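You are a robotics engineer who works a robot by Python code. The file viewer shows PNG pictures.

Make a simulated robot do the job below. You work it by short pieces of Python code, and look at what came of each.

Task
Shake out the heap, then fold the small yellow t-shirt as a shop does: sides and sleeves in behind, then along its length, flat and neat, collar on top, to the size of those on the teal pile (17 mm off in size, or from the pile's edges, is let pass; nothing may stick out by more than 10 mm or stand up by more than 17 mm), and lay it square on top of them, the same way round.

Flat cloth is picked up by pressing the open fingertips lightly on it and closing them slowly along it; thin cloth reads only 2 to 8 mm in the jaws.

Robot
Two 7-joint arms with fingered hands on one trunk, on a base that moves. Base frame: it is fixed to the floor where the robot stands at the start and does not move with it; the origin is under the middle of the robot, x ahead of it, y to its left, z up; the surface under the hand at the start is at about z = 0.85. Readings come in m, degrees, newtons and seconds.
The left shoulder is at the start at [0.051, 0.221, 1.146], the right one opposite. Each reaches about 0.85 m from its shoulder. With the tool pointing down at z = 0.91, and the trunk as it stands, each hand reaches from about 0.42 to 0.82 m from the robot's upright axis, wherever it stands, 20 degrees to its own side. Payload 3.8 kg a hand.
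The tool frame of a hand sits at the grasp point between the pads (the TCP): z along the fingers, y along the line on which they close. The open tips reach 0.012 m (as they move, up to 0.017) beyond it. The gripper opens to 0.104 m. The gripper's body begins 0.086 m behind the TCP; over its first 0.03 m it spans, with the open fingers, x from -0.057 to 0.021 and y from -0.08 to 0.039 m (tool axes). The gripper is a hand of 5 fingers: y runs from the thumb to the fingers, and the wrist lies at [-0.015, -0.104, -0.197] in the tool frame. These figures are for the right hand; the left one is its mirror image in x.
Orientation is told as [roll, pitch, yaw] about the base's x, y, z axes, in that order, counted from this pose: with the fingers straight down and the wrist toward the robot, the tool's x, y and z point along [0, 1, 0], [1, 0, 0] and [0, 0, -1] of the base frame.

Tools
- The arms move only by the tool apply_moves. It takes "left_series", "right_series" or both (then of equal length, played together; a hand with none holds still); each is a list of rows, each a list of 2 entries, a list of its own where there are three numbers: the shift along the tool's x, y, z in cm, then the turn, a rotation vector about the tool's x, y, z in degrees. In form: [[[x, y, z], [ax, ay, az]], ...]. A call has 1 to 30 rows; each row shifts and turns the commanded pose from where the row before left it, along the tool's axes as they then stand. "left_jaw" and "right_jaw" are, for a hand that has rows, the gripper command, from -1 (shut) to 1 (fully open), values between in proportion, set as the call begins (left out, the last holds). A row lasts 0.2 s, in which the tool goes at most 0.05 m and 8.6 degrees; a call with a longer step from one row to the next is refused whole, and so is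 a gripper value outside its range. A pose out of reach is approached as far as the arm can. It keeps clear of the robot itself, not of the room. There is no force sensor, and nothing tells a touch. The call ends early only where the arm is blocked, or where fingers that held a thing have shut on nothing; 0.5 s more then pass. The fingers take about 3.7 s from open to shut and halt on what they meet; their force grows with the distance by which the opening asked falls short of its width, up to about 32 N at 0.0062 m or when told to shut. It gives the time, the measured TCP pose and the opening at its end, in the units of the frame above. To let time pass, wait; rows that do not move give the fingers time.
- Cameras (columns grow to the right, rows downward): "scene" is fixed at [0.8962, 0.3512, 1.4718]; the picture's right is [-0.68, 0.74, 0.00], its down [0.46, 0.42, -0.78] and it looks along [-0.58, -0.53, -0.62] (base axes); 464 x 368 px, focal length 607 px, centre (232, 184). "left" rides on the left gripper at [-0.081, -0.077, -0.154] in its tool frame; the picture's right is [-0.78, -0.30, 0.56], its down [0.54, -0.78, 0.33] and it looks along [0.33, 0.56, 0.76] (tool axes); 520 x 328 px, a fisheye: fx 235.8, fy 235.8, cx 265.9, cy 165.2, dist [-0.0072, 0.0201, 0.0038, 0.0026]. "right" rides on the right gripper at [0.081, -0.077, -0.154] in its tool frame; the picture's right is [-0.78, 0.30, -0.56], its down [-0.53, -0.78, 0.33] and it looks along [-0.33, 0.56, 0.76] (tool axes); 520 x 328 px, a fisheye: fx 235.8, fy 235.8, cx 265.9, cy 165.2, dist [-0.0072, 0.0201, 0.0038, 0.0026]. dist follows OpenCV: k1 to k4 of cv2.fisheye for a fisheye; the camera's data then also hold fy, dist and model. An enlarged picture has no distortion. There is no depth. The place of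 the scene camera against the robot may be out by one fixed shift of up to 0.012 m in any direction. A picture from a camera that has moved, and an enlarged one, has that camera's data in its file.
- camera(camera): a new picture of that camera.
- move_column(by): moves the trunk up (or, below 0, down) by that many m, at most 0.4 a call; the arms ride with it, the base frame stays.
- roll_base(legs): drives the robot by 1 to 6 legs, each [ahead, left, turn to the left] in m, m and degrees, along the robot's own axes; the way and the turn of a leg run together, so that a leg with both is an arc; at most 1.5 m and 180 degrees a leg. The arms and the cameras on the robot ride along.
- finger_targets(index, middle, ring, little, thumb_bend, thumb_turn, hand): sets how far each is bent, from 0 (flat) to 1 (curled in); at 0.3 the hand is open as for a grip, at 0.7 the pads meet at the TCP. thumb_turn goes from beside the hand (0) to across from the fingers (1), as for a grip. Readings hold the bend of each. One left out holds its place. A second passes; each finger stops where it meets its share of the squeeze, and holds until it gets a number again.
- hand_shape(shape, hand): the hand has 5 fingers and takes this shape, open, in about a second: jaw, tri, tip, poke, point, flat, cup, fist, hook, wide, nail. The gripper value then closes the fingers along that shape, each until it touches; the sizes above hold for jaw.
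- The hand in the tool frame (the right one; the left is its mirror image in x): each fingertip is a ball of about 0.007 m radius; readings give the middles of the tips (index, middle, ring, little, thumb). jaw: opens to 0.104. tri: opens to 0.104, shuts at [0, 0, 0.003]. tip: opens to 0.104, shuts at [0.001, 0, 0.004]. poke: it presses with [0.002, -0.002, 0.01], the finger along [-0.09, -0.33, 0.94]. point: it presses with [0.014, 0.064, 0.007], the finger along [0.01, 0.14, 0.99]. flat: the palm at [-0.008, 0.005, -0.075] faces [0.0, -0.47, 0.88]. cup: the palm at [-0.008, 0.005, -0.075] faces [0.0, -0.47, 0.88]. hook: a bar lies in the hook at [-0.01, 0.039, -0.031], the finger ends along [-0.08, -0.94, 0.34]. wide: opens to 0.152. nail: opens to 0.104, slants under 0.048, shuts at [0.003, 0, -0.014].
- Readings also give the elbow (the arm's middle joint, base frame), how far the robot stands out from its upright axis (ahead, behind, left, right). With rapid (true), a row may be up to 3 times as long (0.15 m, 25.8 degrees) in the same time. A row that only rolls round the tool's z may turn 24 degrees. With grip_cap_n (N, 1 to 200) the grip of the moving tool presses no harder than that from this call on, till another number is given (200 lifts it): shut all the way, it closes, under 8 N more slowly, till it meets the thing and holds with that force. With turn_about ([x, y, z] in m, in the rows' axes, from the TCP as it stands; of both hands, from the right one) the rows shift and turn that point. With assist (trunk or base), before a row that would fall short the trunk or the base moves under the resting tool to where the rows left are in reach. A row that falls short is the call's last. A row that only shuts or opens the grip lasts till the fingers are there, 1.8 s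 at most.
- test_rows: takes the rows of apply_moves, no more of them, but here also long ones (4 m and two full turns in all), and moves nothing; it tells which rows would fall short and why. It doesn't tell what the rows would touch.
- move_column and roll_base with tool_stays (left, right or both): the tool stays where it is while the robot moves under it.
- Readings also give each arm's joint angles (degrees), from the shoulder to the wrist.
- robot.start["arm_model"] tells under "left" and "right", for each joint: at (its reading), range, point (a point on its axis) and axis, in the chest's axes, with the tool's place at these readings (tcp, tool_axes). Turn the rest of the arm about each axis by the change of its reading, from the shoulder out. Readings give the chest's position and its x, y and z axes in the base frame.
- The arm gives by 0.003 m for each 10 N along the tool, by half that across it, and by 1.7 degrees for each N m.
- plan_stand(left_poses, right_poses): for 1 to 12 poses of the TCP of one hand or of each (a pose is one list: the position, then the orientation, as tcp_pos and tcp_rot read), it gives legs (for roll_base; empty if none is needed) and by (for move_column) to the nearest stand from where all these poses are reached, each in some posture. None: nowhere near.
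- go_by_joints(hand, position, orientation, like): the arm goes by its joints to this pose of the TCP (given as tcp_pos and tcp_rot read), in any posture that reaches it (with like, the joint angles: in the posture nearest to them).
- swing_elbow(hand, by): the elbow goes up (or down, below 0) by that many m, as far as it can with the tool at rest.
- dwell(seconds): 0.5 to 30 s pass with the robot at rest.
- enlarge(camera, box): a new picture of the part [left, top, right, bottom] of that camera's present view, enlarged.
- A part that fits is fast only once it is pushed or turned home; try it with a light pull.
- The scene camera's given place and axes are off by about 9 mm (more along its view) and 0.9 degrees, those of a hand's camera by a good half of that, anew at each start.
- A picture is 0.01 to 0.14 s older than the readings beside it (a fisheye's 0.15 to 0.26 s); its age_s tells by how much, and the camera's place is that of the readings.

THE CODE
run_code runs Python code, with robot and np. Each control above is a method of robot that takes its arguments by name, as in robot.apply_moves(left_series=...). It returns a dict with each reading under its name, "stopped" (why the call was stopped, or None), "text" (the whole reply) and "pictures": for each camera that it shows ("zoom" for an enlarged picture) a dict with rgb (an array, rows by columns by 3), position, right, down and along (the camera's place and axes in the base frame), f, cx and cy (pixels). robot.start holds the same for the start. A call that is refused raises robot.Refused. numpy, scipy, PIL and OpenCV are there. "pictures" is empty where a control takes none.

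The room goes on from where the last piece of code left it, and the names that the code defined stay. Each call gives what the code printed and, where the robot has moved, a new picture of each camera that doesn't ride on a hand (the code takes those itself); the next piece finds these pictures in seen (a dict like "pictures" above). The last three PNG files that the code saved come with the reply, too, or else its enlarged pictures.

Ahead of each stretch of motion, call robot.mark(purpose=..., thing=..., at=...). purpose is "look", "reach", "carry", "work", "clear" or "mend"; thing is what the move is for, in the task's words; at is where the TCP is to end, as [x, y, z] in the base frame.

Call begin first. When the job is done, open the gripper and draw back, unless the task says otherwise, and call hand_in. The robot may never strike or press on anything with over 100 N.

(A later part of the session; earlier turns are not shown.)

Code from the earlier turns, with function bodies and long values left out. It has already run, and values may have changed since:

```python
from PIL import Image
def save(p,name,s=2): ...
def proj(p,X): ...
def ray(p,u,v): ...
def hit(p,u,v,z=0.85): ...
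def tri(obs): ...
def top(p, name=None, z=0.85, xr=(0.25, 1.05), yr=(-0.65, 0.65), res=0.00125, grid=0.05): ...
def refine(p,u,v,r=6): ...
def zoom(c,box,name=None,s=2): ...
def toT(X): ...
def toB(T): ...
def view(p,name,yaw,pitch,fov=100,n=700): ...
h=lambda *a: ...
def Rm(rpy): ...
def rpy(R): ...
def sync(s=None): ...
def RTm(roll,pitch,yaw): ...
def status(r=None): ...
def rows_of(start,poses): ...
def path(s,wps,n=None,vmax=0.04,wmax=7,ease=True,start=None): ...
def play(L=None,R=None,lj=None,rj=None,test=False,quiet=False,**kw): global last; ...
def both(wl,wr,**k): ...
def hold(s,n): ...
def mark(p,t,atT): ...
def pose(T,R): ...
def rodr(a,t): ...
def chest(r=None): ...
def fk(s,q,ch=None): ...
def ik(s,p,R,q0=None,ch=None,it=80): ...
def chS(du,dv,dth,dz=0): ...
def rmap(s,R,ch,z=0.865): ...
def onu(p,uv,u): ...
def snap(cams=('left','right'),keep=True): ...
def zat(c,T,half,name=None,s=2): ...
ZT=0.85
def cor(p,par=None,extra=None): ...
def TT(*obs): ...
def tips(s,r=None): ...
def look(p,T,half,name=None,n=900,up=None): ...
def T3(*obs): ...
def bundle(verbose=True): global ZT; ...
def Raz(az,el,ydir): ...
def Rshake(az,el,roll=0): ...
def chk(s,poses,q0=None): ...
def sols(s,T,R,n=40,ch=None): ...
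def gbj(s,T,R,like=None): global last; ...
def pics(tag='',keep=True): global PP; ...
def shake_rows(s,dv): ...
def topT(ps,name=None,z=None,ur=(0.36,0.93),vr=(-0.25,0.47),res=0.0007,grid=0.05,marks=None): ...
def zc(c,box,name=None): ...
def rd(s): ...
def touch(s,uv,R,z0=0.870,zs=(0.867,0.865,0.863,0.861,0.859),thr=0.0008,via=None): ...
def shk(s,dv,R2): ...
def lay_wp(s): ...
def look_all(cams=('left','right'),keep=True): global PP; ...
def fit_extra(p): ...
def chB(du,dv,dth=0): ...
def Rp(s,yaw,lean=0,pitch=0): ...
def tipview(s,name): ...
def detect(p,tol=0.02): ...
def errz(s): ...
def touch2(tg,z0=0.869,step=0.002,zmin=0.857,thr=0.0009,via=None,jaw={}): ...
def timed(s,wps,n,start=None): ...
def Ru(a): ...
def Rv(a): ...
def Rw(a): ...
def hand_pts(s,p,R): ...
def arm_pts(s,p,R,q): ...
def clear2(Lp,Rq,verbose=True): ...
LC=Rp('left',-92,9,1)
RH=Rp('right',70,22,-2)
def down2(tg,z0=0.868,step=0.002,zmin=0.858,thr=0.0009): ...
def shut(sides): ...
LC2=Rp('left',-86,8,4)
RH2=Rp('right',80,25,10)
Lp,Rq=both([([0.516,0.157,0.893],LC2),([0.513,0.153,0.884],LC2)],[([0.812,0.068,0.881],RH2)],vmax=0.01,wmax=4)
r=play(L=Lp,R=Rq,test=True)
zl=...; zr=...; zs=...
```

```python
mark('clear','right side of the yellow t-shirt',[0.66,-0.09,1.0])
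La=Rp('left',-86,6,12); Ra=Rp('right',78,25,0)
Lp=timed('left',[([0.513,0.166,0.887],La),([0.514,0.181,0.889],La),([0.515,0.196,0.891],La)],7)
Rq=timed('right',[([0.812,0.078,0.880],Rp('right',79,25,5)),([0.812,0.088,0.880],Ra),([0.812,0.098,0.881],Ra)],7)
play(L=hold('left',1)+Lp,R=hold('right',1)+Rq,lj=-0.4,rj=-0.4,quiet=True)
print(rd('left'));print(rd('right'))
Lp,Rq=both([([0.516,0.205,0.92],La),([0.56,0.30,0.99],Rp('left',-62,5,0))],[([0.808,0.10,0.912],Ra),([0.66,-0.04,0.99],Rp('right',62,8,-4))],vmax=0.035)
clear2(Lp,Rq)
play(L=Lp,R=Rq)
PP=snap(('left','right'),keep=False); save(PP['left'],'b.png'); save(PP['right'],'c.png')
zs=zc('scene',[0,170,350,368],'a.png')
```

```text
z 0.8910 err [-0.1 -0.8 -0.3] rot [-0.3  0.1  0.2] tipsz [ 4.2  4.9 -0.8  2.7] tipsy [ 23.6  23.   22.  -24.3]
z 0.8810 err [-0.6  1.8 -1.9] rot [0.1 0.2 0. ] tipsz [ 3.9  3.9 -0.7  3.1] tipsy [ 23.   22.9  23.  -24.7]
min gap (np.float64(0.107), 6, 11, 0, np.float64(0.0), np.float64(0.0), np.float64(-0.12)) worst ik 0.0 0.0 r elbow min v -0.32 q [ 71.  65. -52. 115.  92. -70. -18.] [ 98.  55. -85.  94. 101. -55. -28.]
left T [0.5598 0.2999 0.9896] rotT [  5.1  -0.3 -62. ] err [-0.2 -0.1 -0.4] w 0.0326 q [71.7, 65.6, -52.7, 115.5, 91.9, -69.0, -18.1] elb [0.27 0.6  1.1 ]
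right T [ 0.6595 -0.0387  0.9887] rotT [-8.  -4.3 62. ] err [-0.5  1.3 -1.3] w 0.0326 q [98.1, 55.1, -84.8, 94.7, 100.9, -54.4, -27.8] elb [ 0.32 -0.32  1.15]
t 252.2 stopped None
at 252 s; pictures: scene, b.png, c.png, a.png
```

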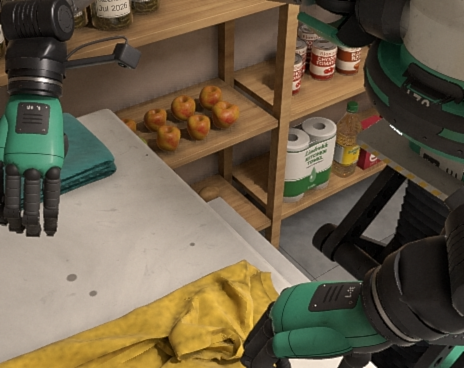

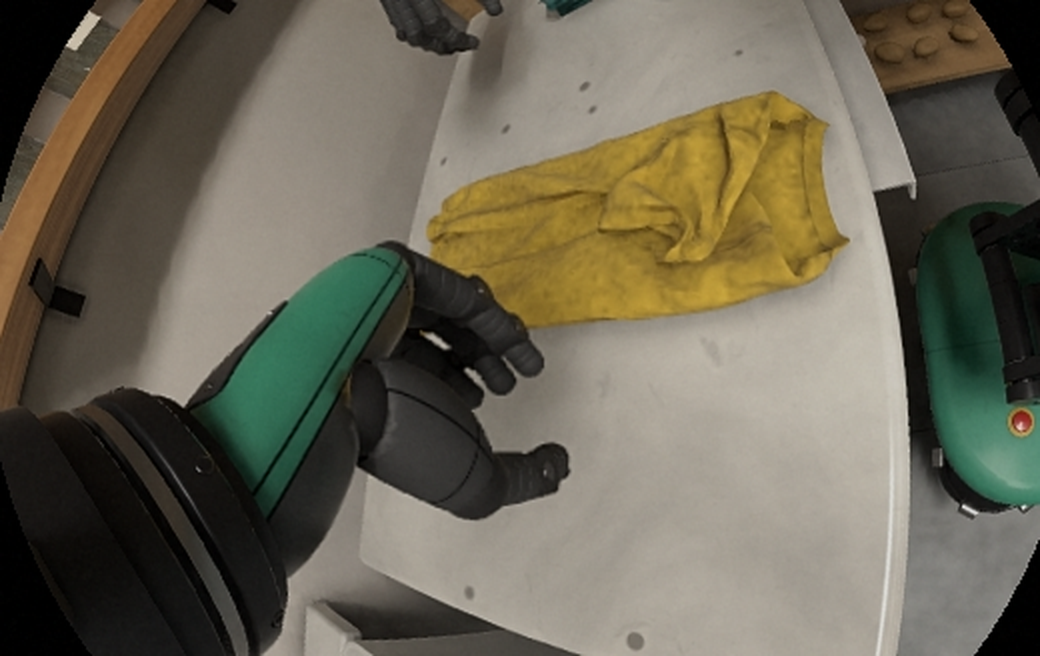

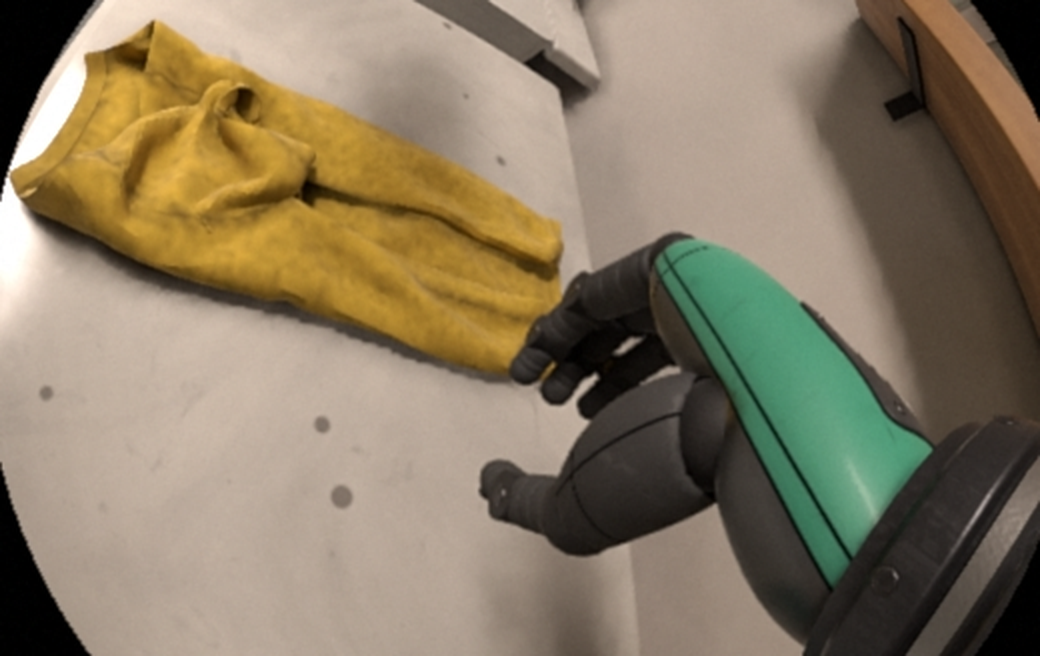

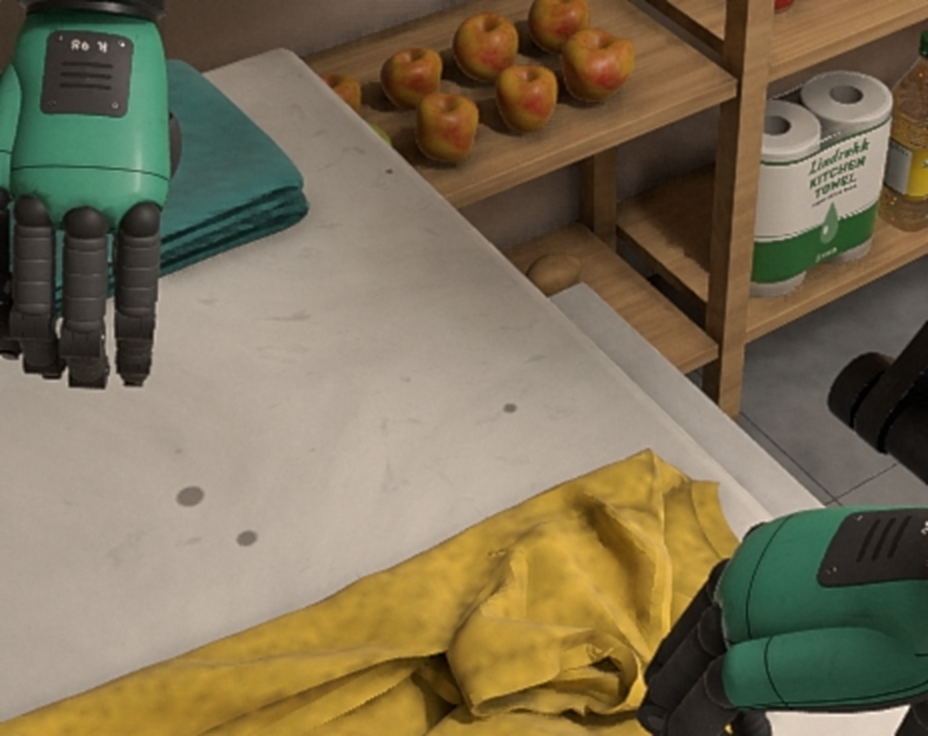

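```python
zl=zc('left',[205,35,435,175],'a.png')
zr=zc('right',[0,0,290,200],'b.png')
for nm,c,px in [('A','left',(592,109)),('B','left',(584,86)),('C','left',(505,129)),('D','left',(444,161)),('H','left',(738,52)),('F','left',(469,592)),('I','left',(635,640)),('A','right',(322,424)),('B','right',(342,496)),('H','right',(46,392)),('E','right',(501,160))]:
    print(nm,c,np.round(toT(hit(cor(PP[c]),*h(*px),ZT)),4))
a=topT([zl,PP['left']],'t1.png',z=0.863,ur=(0.38,0.90),vr=(-0.02,0.26),res=0.0005,grid=0.02)
b=topT([zr,PP['right']],'t2.png',z=0.863,ur=(0.38,0.90),vr=(-0.02,0.26),res=0.0005,grid=0.02)
Image.fromarray(np.hstack([np.array(Image.open('t1.png')),np.array(Image.open('t2.png'))])).save('c.png')
Image.open('a.png').save('a.png'); Image.open('b.png').save('b.png'); Image.open('c.png').save('c.png')
```

```text
A left [ 0.6294 -0.0198  0.8531]
B left [ 0.6403 -0.0619  0.8531]
C left [ 0.7541 -0.0559  0.8531]
D left [ 0.867  -0.0595  0.8531]
H left [ 0.4732 -0.0191  0.8531]
F left [0.7282 0.4348 0.8531]
I left [0.5699 0.4352 0.8531]
A right [ 0.6251 -0.0182  0.8531]
B right [ 0.6359 -0.0599  0.8531]
H right [ 0.4695 -0.0169  0.8531]
E right [0.7907 0.2472 0.8531]
at 252 s; pictures: a.png, b.png, c.png
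```

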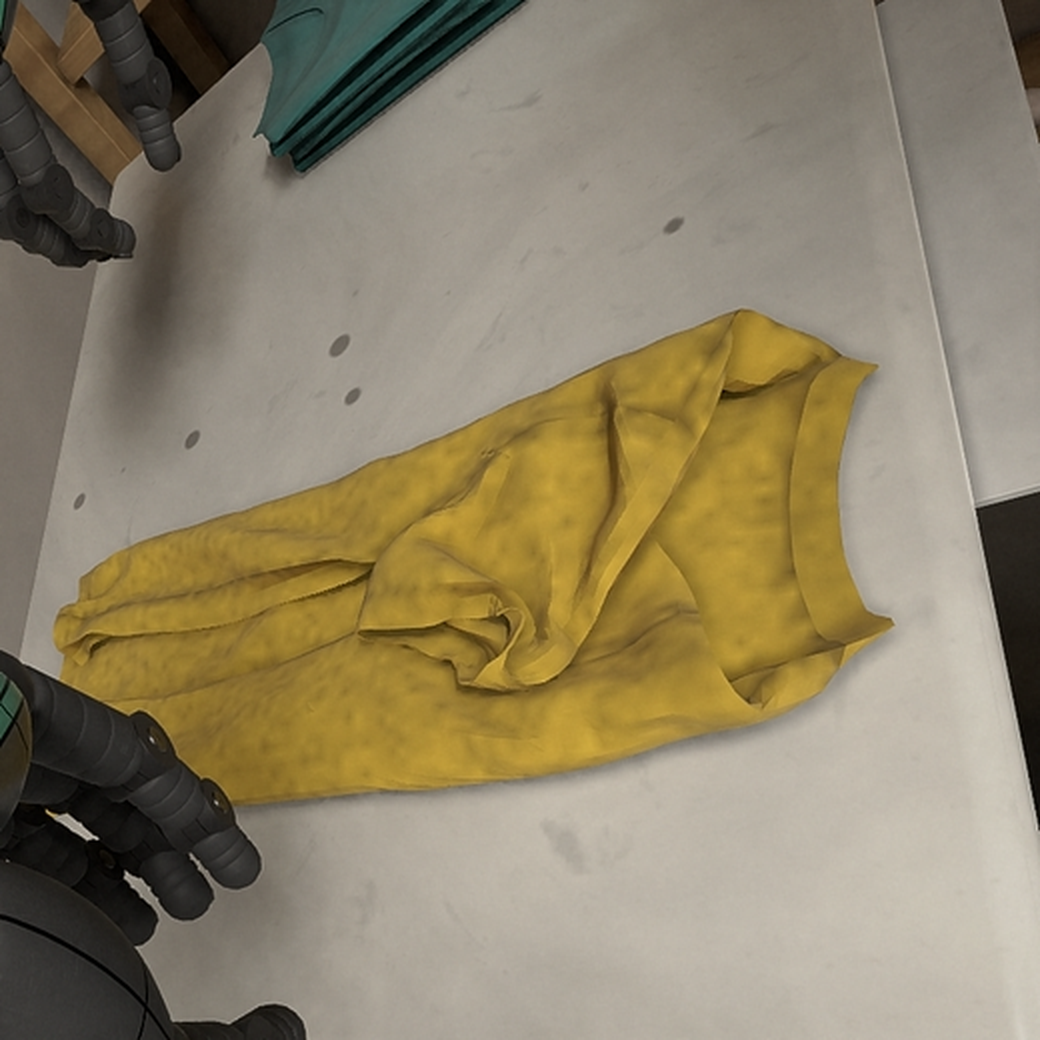

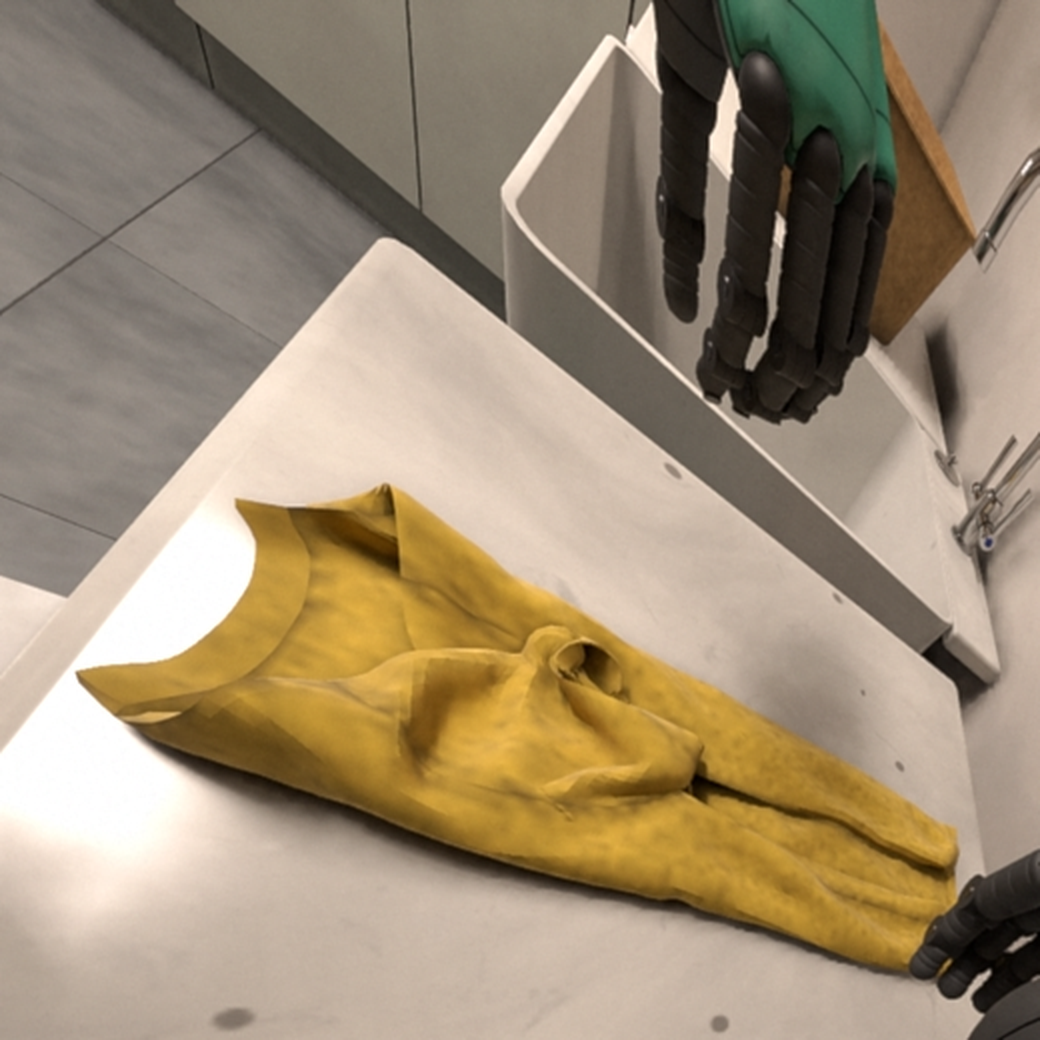

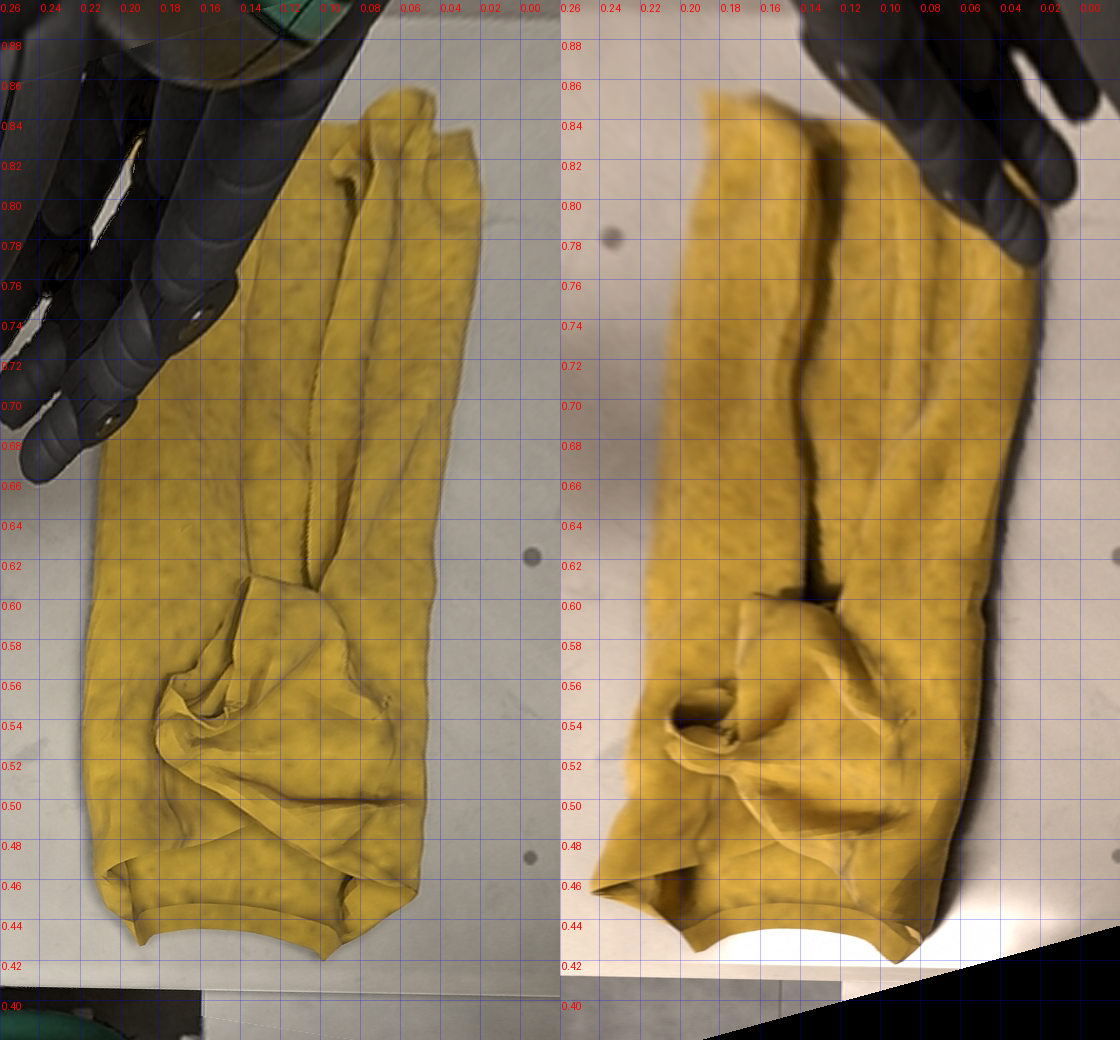

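```python
zl=zat('left',[0.535,0.135,0.88],0.075,'a.png')
zr=zat('right',[0.535,0.135,0.88],0.075,'b.png')
zs=zc('scene',[160,265,260,368],'c.png')
```

```text
at 252 s; pictures: a.png, b.png, c.png
```

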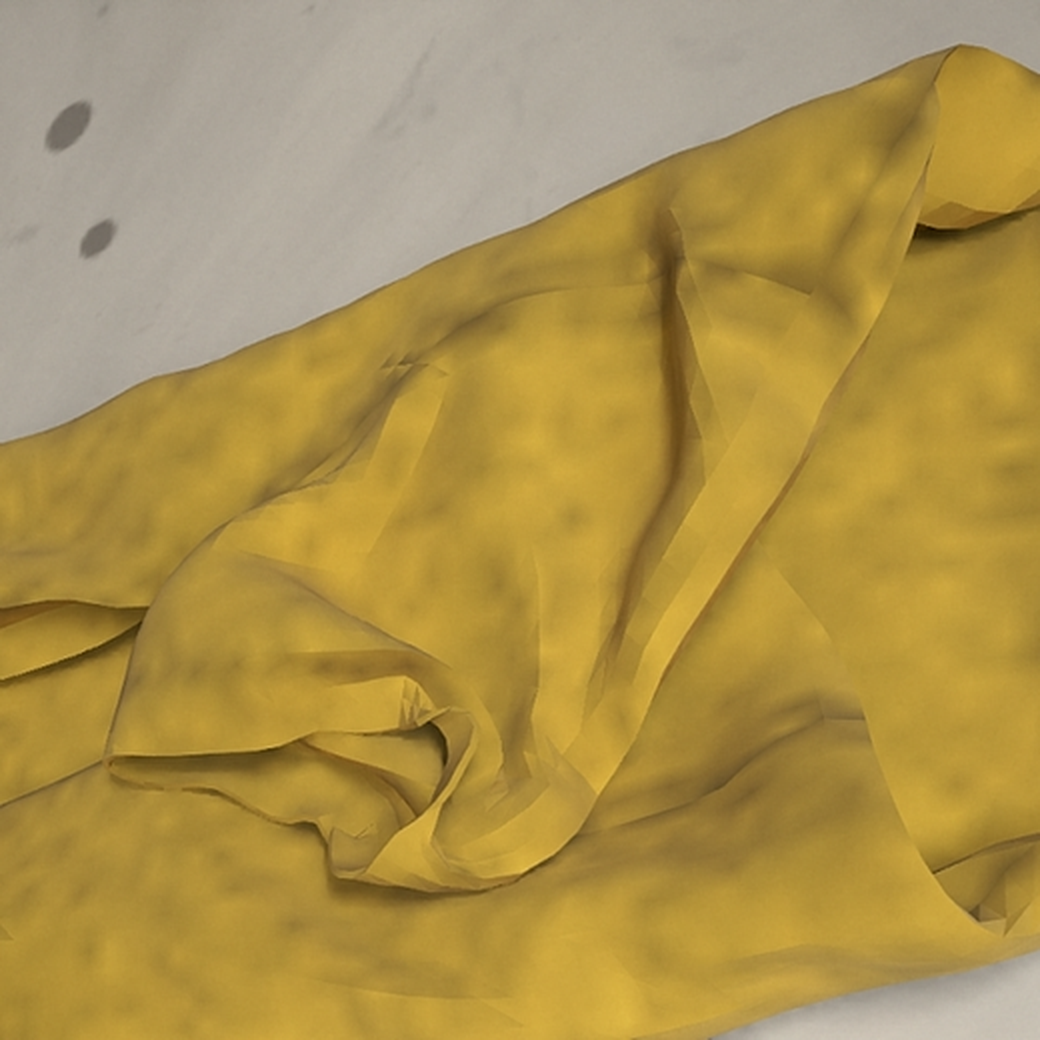

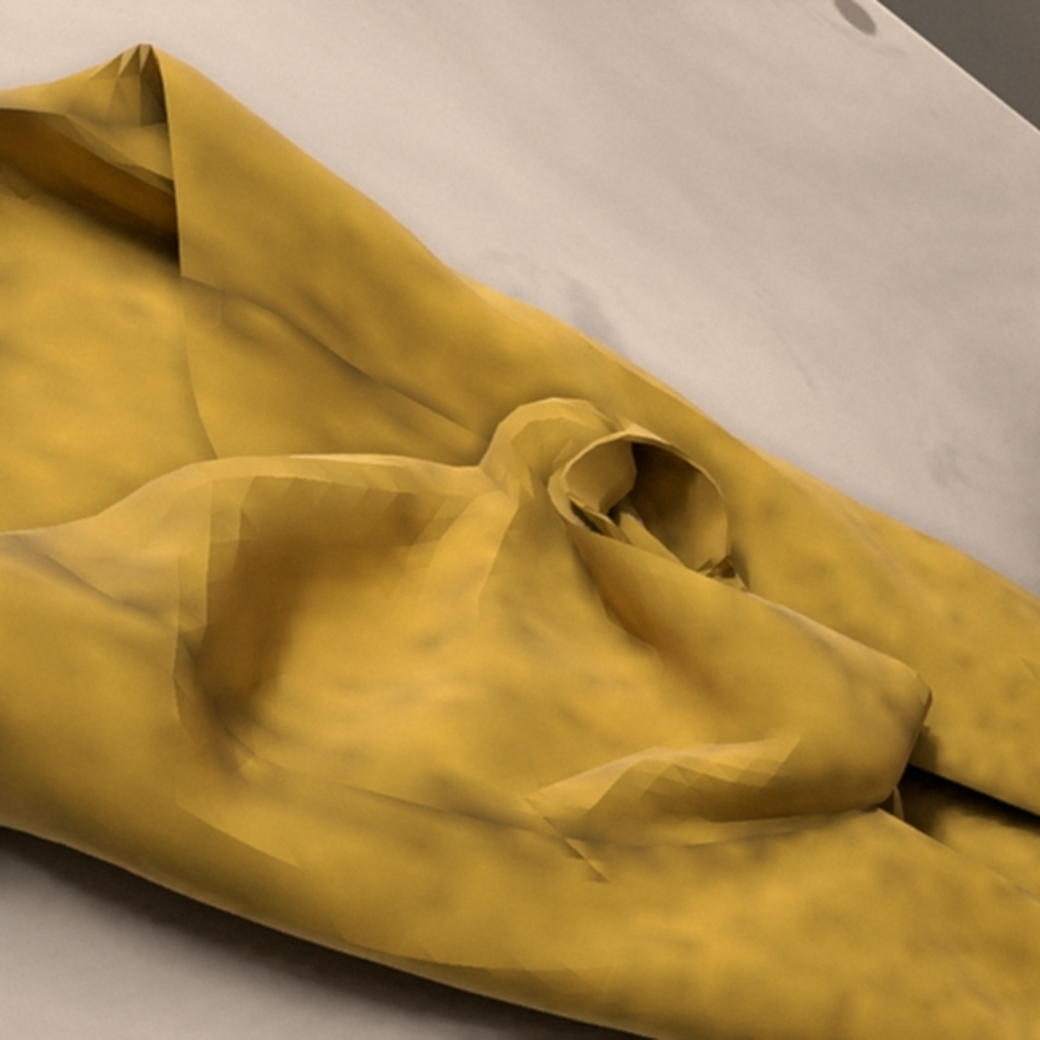

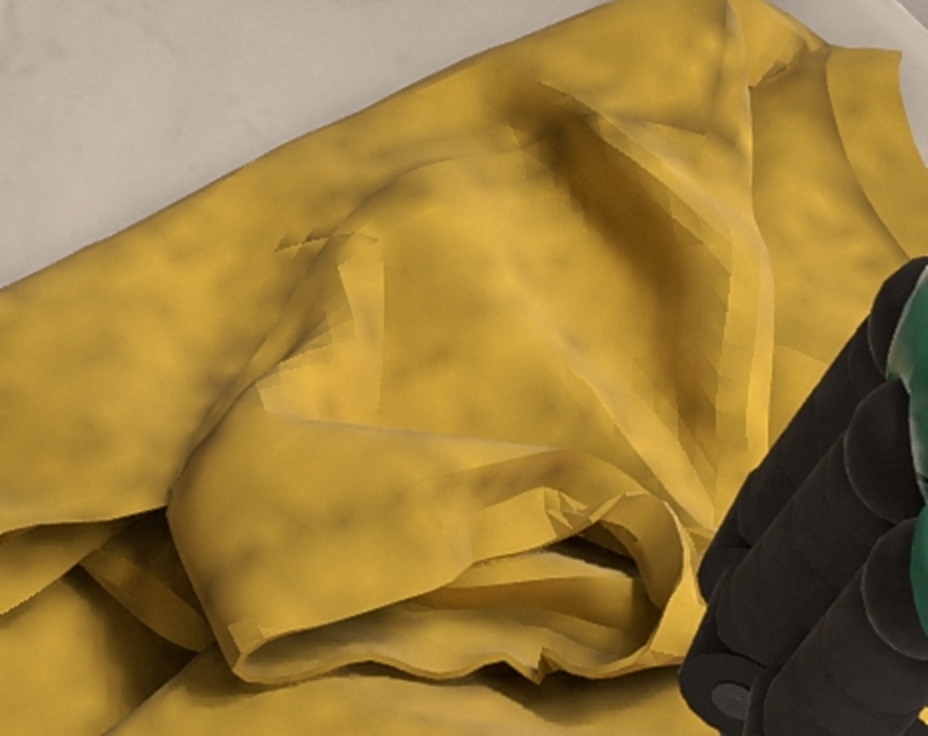

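```python
print('cuff top',TT((zl,408,682),(zs,548,492)))
print('cuff top2',TT((zl,462,712),(zs,640,493),(zr,553,480)))
print('cuff back kink',TT((zl,325,835),(zs,540,668),(zr,735,575)))
print('CB',TT((zl,108,763),(zs,238,672),(zr,931,697)))
print('ridge start',TT((zl,683,258),(zs,597,115),(zr,180,640)))
print('ridge mid',TT((zl,708,480),(zs,731,275),(zr,210,480)))
print('ridge foot',TT((zl,671,208),(zs,541,82),(zr,178,802)))
print('notch',TT((zl,447,374),(zs,378,238),(zr,525,800)))
print('AP',TT((zl,148,608),(zs,168,508),(zr,878,808)))
print('F0 B',TT((zl,958,45),(zs,735,-5)))
print('curl',TT((zl,520,878),(zr,555,400)))
print('neck',TT((zl,565,755),(zs,715,520),(zr,480,467)))
print('F0 A',TT((zr,143,45),(PP['left'],797,275)))
print('Ashoulder S',TT((zr,182,275),(zl,865,722)))
```

```text
cuff top (array([0.5411, 0.1505, 0.8787]), [0.0007, 0.0007])
cuff top2 (array([0.5286, 0.1617, 0.8822]), [0.0019, 0.0021, 0.0035])
cuff back kink (array([0.559 , 0.1708, 0.8691]), [0.0022, 0.0018, 0.0012])
CB (array([0.6007, 0.1486, 0.8786]), [0.0016, 0.0016, 0.0008])
ridge start (array([0.4895, 0.094 , 0.8868]), [0.0016, 0.0011, 0.0015])
ridge mid (array([0.488 , 0.1323, 0.8804]), [0.0033, 0.0018, 0.0042])
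ridge foot (array([0.4912, 0.0731, 0.8763]), [0.0036, 0.0042, 0.0024])
notch (array([0.5324, 0.0882, 0.8772]), [0.0013, 0.0006, 0.0013])
AP (array([0.5927, 0.1139, 0.8761]), [0.0024, 0.0011, 0.002])
F0 B (array([0.4518, 0.085 , 0.8908]), [0.0039, 0.0039])
curl (array([0.5231, 0.19  , 0.8761]), [0.001, 0.001])
neck (array([0.5166, 0.1673, 0.871 ]), [0.0014, 0.0019, 0.0031])
F0 A (array([0.4612, 0.2158, 0.8864]), [0.0003, 0.0003])
Ashoulder S (array([0.4729, 0.1779, 0.8762]), [0.0012, 0.0012])
at 252 s; pictures: none, as the robot has not moved
```

```python
La=Rp('left',-45,7,0)
g=[0.527,0.176]
mark('mend','right sleeve of the yellow t-shirt (pinch its cuff corner)',[*g,0.878])
Lb=Rp('left',-88,6,0)
Pth=path('left',[([0.53,0.185,0.925],La),([*g,0.878],La),([0.52,0.15,0.93],La),([0.515,0.06,0.975],Lb),([0.515,0.02,0.965],Lb),([0.513,0.165,0.885],Rp('left',-72,6,-10))])
Rw_=[([0.70,-0.07,0.985],Rp('right',55,8,-4))]
clear2(Pth,path('right',Rw_))
play(L=Pth,test=True)
Lp,Rq=both([([0.532,0.19,0.93],La),([*g,0.90],La)],Rw_,vmax=0.03)
play(L=Lp,R=Rq,lj=-0.2)
print(np.round(toT(tips('left')),4))
zl=zat('left',[0.53,0.17,0.88],0.06,'a.png')
zr=zat('right',[0.53,0.17,0.88],0.07,'b.png')
```

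```text
min gap (np.float64(0.063), 6, 11, 15, np.float64(0.0), np.float64(0.0), np.float64(-0.31)) worst ik 0.0 0.0 r elbow min v -0.32 q [ 60.  56. -64. 123.  73. -48. -13.] [ 98.  52. -85.  86. 100. -54. -27.]
every row is in reach
left fingertips at the last pose, as now bent (base frame): [[0.532, 0.043, 0.884], [0.548, 0.046, 0.886], [0.564, 0.049, 0.891], [0.577, 0.051, 0.905], [0.532, 0.09, 0.877]]
left T [0.526  0.1756 0.8993] rotT [  7.1  -0.1 -45. ] err [-1.  -0.4 -0.7] w 0.0409 q [67.5, 48.9, -67.7, 126.7, 50.2, -70.0, 27.1] elb [0.32 0.54 1.05]
right T [ 0.7    -0.069   0.9833] rotT [-8.  -4.1 55.2] err [ 0.   1.  -1.7] w 0.0326 q [97.4, 52.2, -84.5, 85.6, 99.3, -54.1, -27.3] elb [ 0.33 -0.31  1.15]
t 254.1 stopped None
[[0.5416 0.1517 0.894 ]
 [0.5539 0.1644 0.8965]
 [0.5662 0.1755 0.903 ]
 [0.5758 0.1826 0.916 ]
 [0.5065 0.1965 0.8963]]
at 254 s; pictures: scene, a.png, b.png
```

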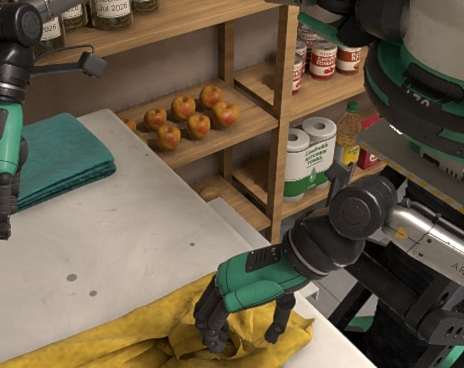

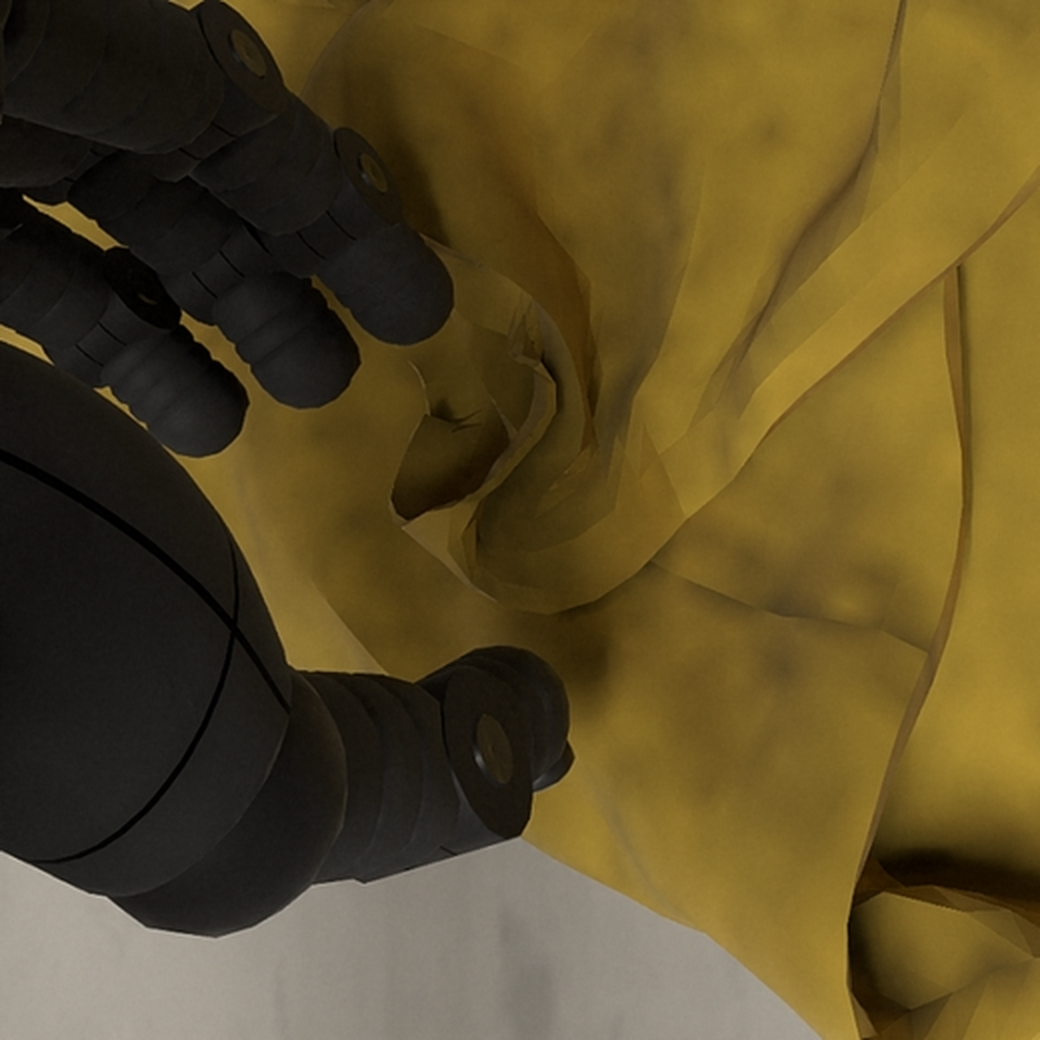

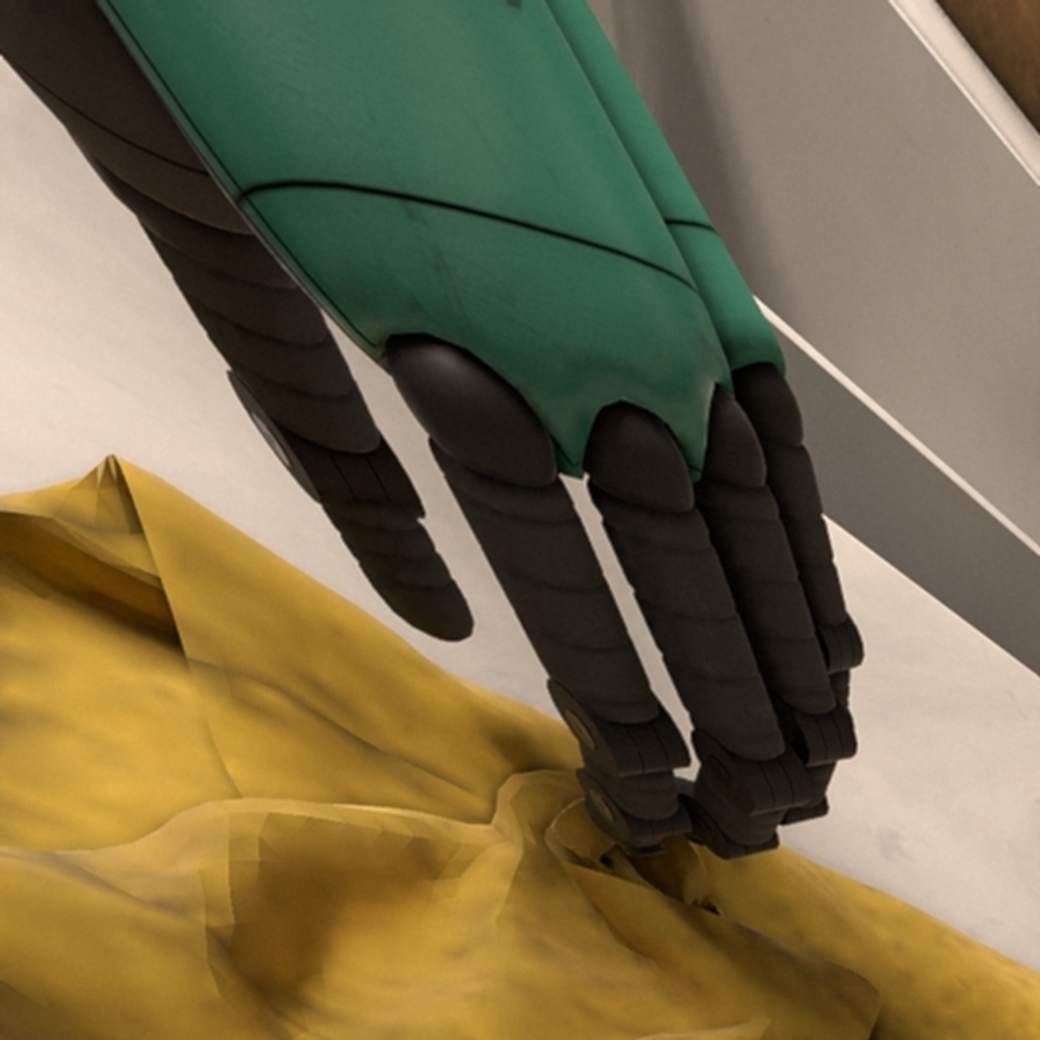

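```python
g=[0.526,0.172]
play(L=path('left',[([*g,0.878],La)],vmax=0.01),quiet=True); print(rd('left'))
shut(['left'])
mark('mend','right sleeve of the yellow t-shirt (lift it straight)',[0.515,0.03,0.97])
play(L=path('left',[([0.524,0.168,0.90],La),([0.52,0.14,0.935],Rp('left',-58,7,0))],vmax=0.02))
zl=zat('left',[0.51,0.12,0.89],0.11,'a.png')
zr=zat('right',[0.53,0.13,0.89],0.10,'b.png')
```

```text
z 0.8780 err [-0.  -0.1 -0.3] rot [-0.2  0.1 -0. ] tipsz [ 4.6  4.3 -0.1  3. ] tipsy [ 28.   27.7  28.6 -28.5]
left z 0.8780 err [-0.2 -0.4 -0.4] rot [-0.2  0.1 -0. ] tipsz [4.3 3.7 0.1 2. ] tipsy [ 0.6  0.  -0.4  1. ]
left T [0.519  0.1394 0.9342] rotT [  7.   -0.2 -58. ] err [-1.  -0.6 -0.8] w 0.0 q [72.7, 43.9, -66.6, 123.9, 61.0, -70.0, 15.2] elb [0.34 0.53 1.06]
right T [ 0.6999 -0.0689  0.9832] rotT [-8.  -4.1 55.3] err [-0.1  1.1 -1.8] w 0.0326 q [97.4, 52.2, -84.6, 85.7, 99.3, -54.1, -27.3] elb [ 0.33 -0.31  1.15]
t 259.9 stopped None
at 260 s; pictures: scene, a.png, b.png
```

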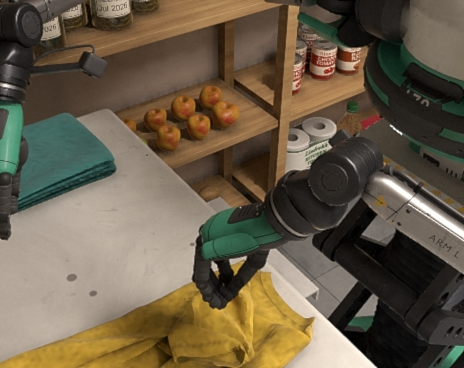

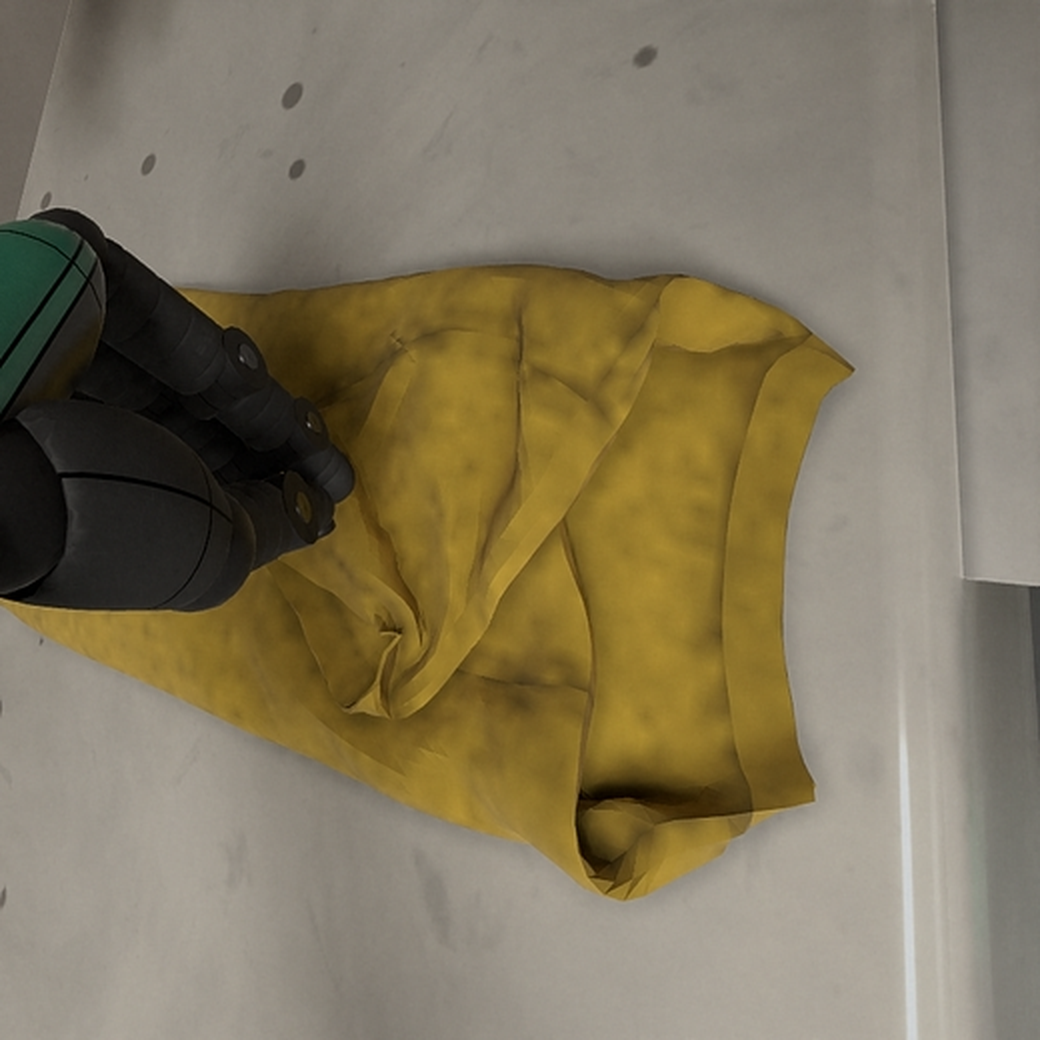

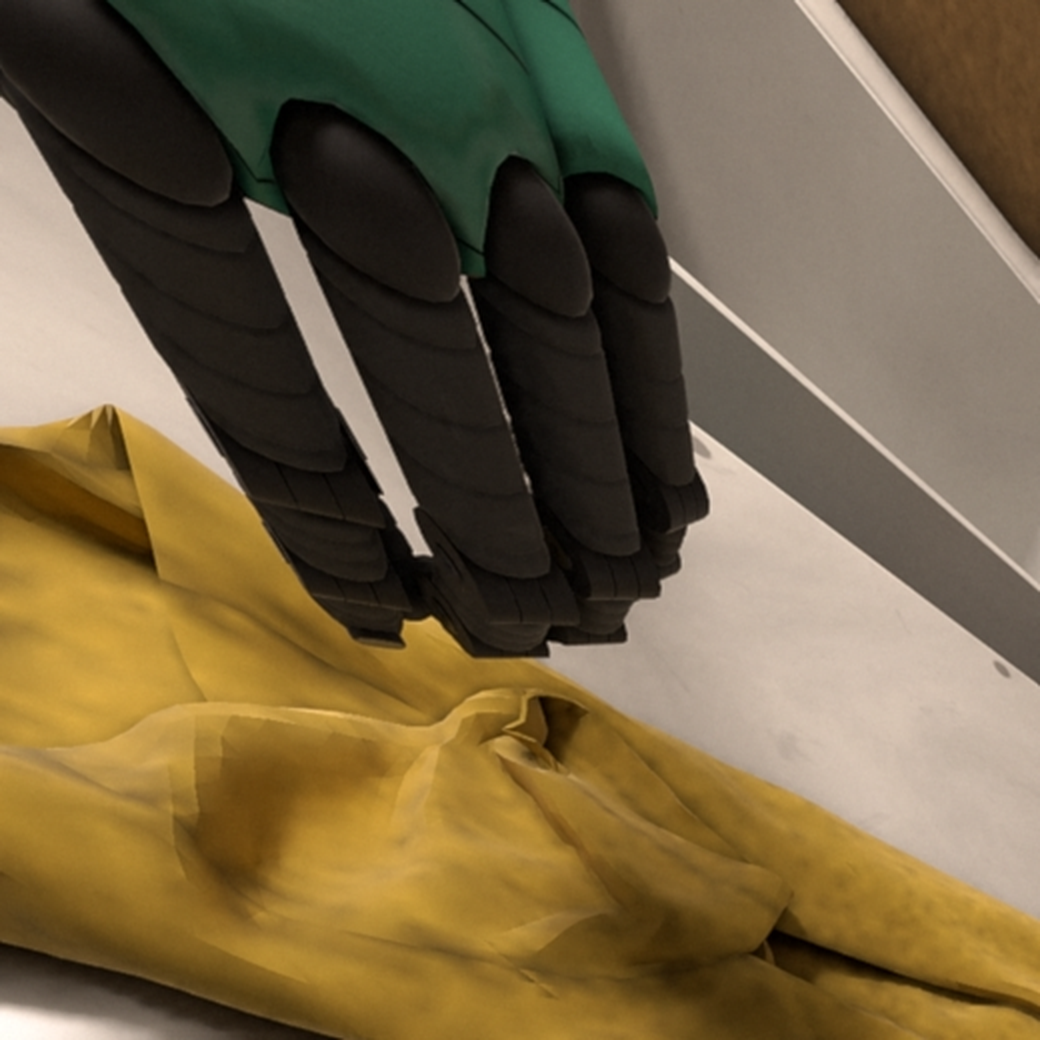

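```python
La=Rp('left',-78,-4,0)
g=[0.472,0.208]
Pth=path('left',[([0.485,0.195,0.925],La),([*g,0.90],La),([*g,0.876],La)],vmax=0.02)
r=play(L=Pth,test=True)
zr0=zat('right',[0.48,0.20,0.875],0.06)
if 'every row' in r['text']:
    mark('work','left shoulder fold of the yellow t-shirt (press it flat)',[*g,0.872])
    play(L=Pth,quiet=True)
    zz=down2({'left':(g,La)},z0=0.873,zmin=0.866); print(zz)
    zr1=zat('right',[0.48,0.20,0.875],0.06)
    play(L=hold('left',2)+path('left',[([0.475,0.205,0.90],La),([0.50,0.20,0.94],La)],vmax=0.025))
    zr2=zat('right',[0.48,0.20,0.875],0.06)
    Image.fromarray(np.hstack([z['rgb'] for z in (zr0,zr1,zr2)])).save('a.png')
    zl=zat('left',[0.48,0.18,0.875],0.08,'b.png')
```

```text
every row is in reach
left fingertips at the last pose, as now bent (base frame): [[0.494, 0.113, 0.872], [0.513, 0.116, 0.871], [0.53, 0.114, 0.873], [0.544, 0.113, 0.885], [0.502, 0.118, 0.874]]
left z 0.8730 err [ 0.1 -0.1 -0.6] rot [ 0.1  0.1 -0. ] tipsz [ 3.4  6.4 -0.1  0.5] tipsy [-0.9  6.8 -0.2  4. ]
left z 0.8710 err [-1.1 -0.4 -0.6] rot [ 0.1  0.1 -0. ] tipsz [ 3.3  6.4 -0.1  0.5] tipsy [ 0.   6.8 -0.2  4. ]
left z 0.8690 err [-0.7 -0.9  0.5] rot [ 0.1  0.1 -0. ] tipsz [ 3.3  6.8 -0.1  0.5] tipsy [ 0.   5.5 -0.2  4. ]
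{'left': 0.869}
left T [0.499  0.1999 0.9397] rotT [ -3.9   0.2 -78.1] err [-1.  -0.1 -0.3] w 0.0 q [69.7, 53.8, -59.7, 116.9, 94.4, -69.7, -20.4] elb [0.31 0.56 1.07]
right T [ 0.7003 -0.0688  0.9838] rotT [-8.  -4.1 55.3] err [ 0.3  1.2 -1.2] w 0.0326 q [97.3, 52.2, -84.5, 85.5, 99.4, -54.1, -27.4] elb [ 0.33 -0.31  1.15]
t 266.1 stopped None
at 266 s; pictures: scene, a.png, b.png
```

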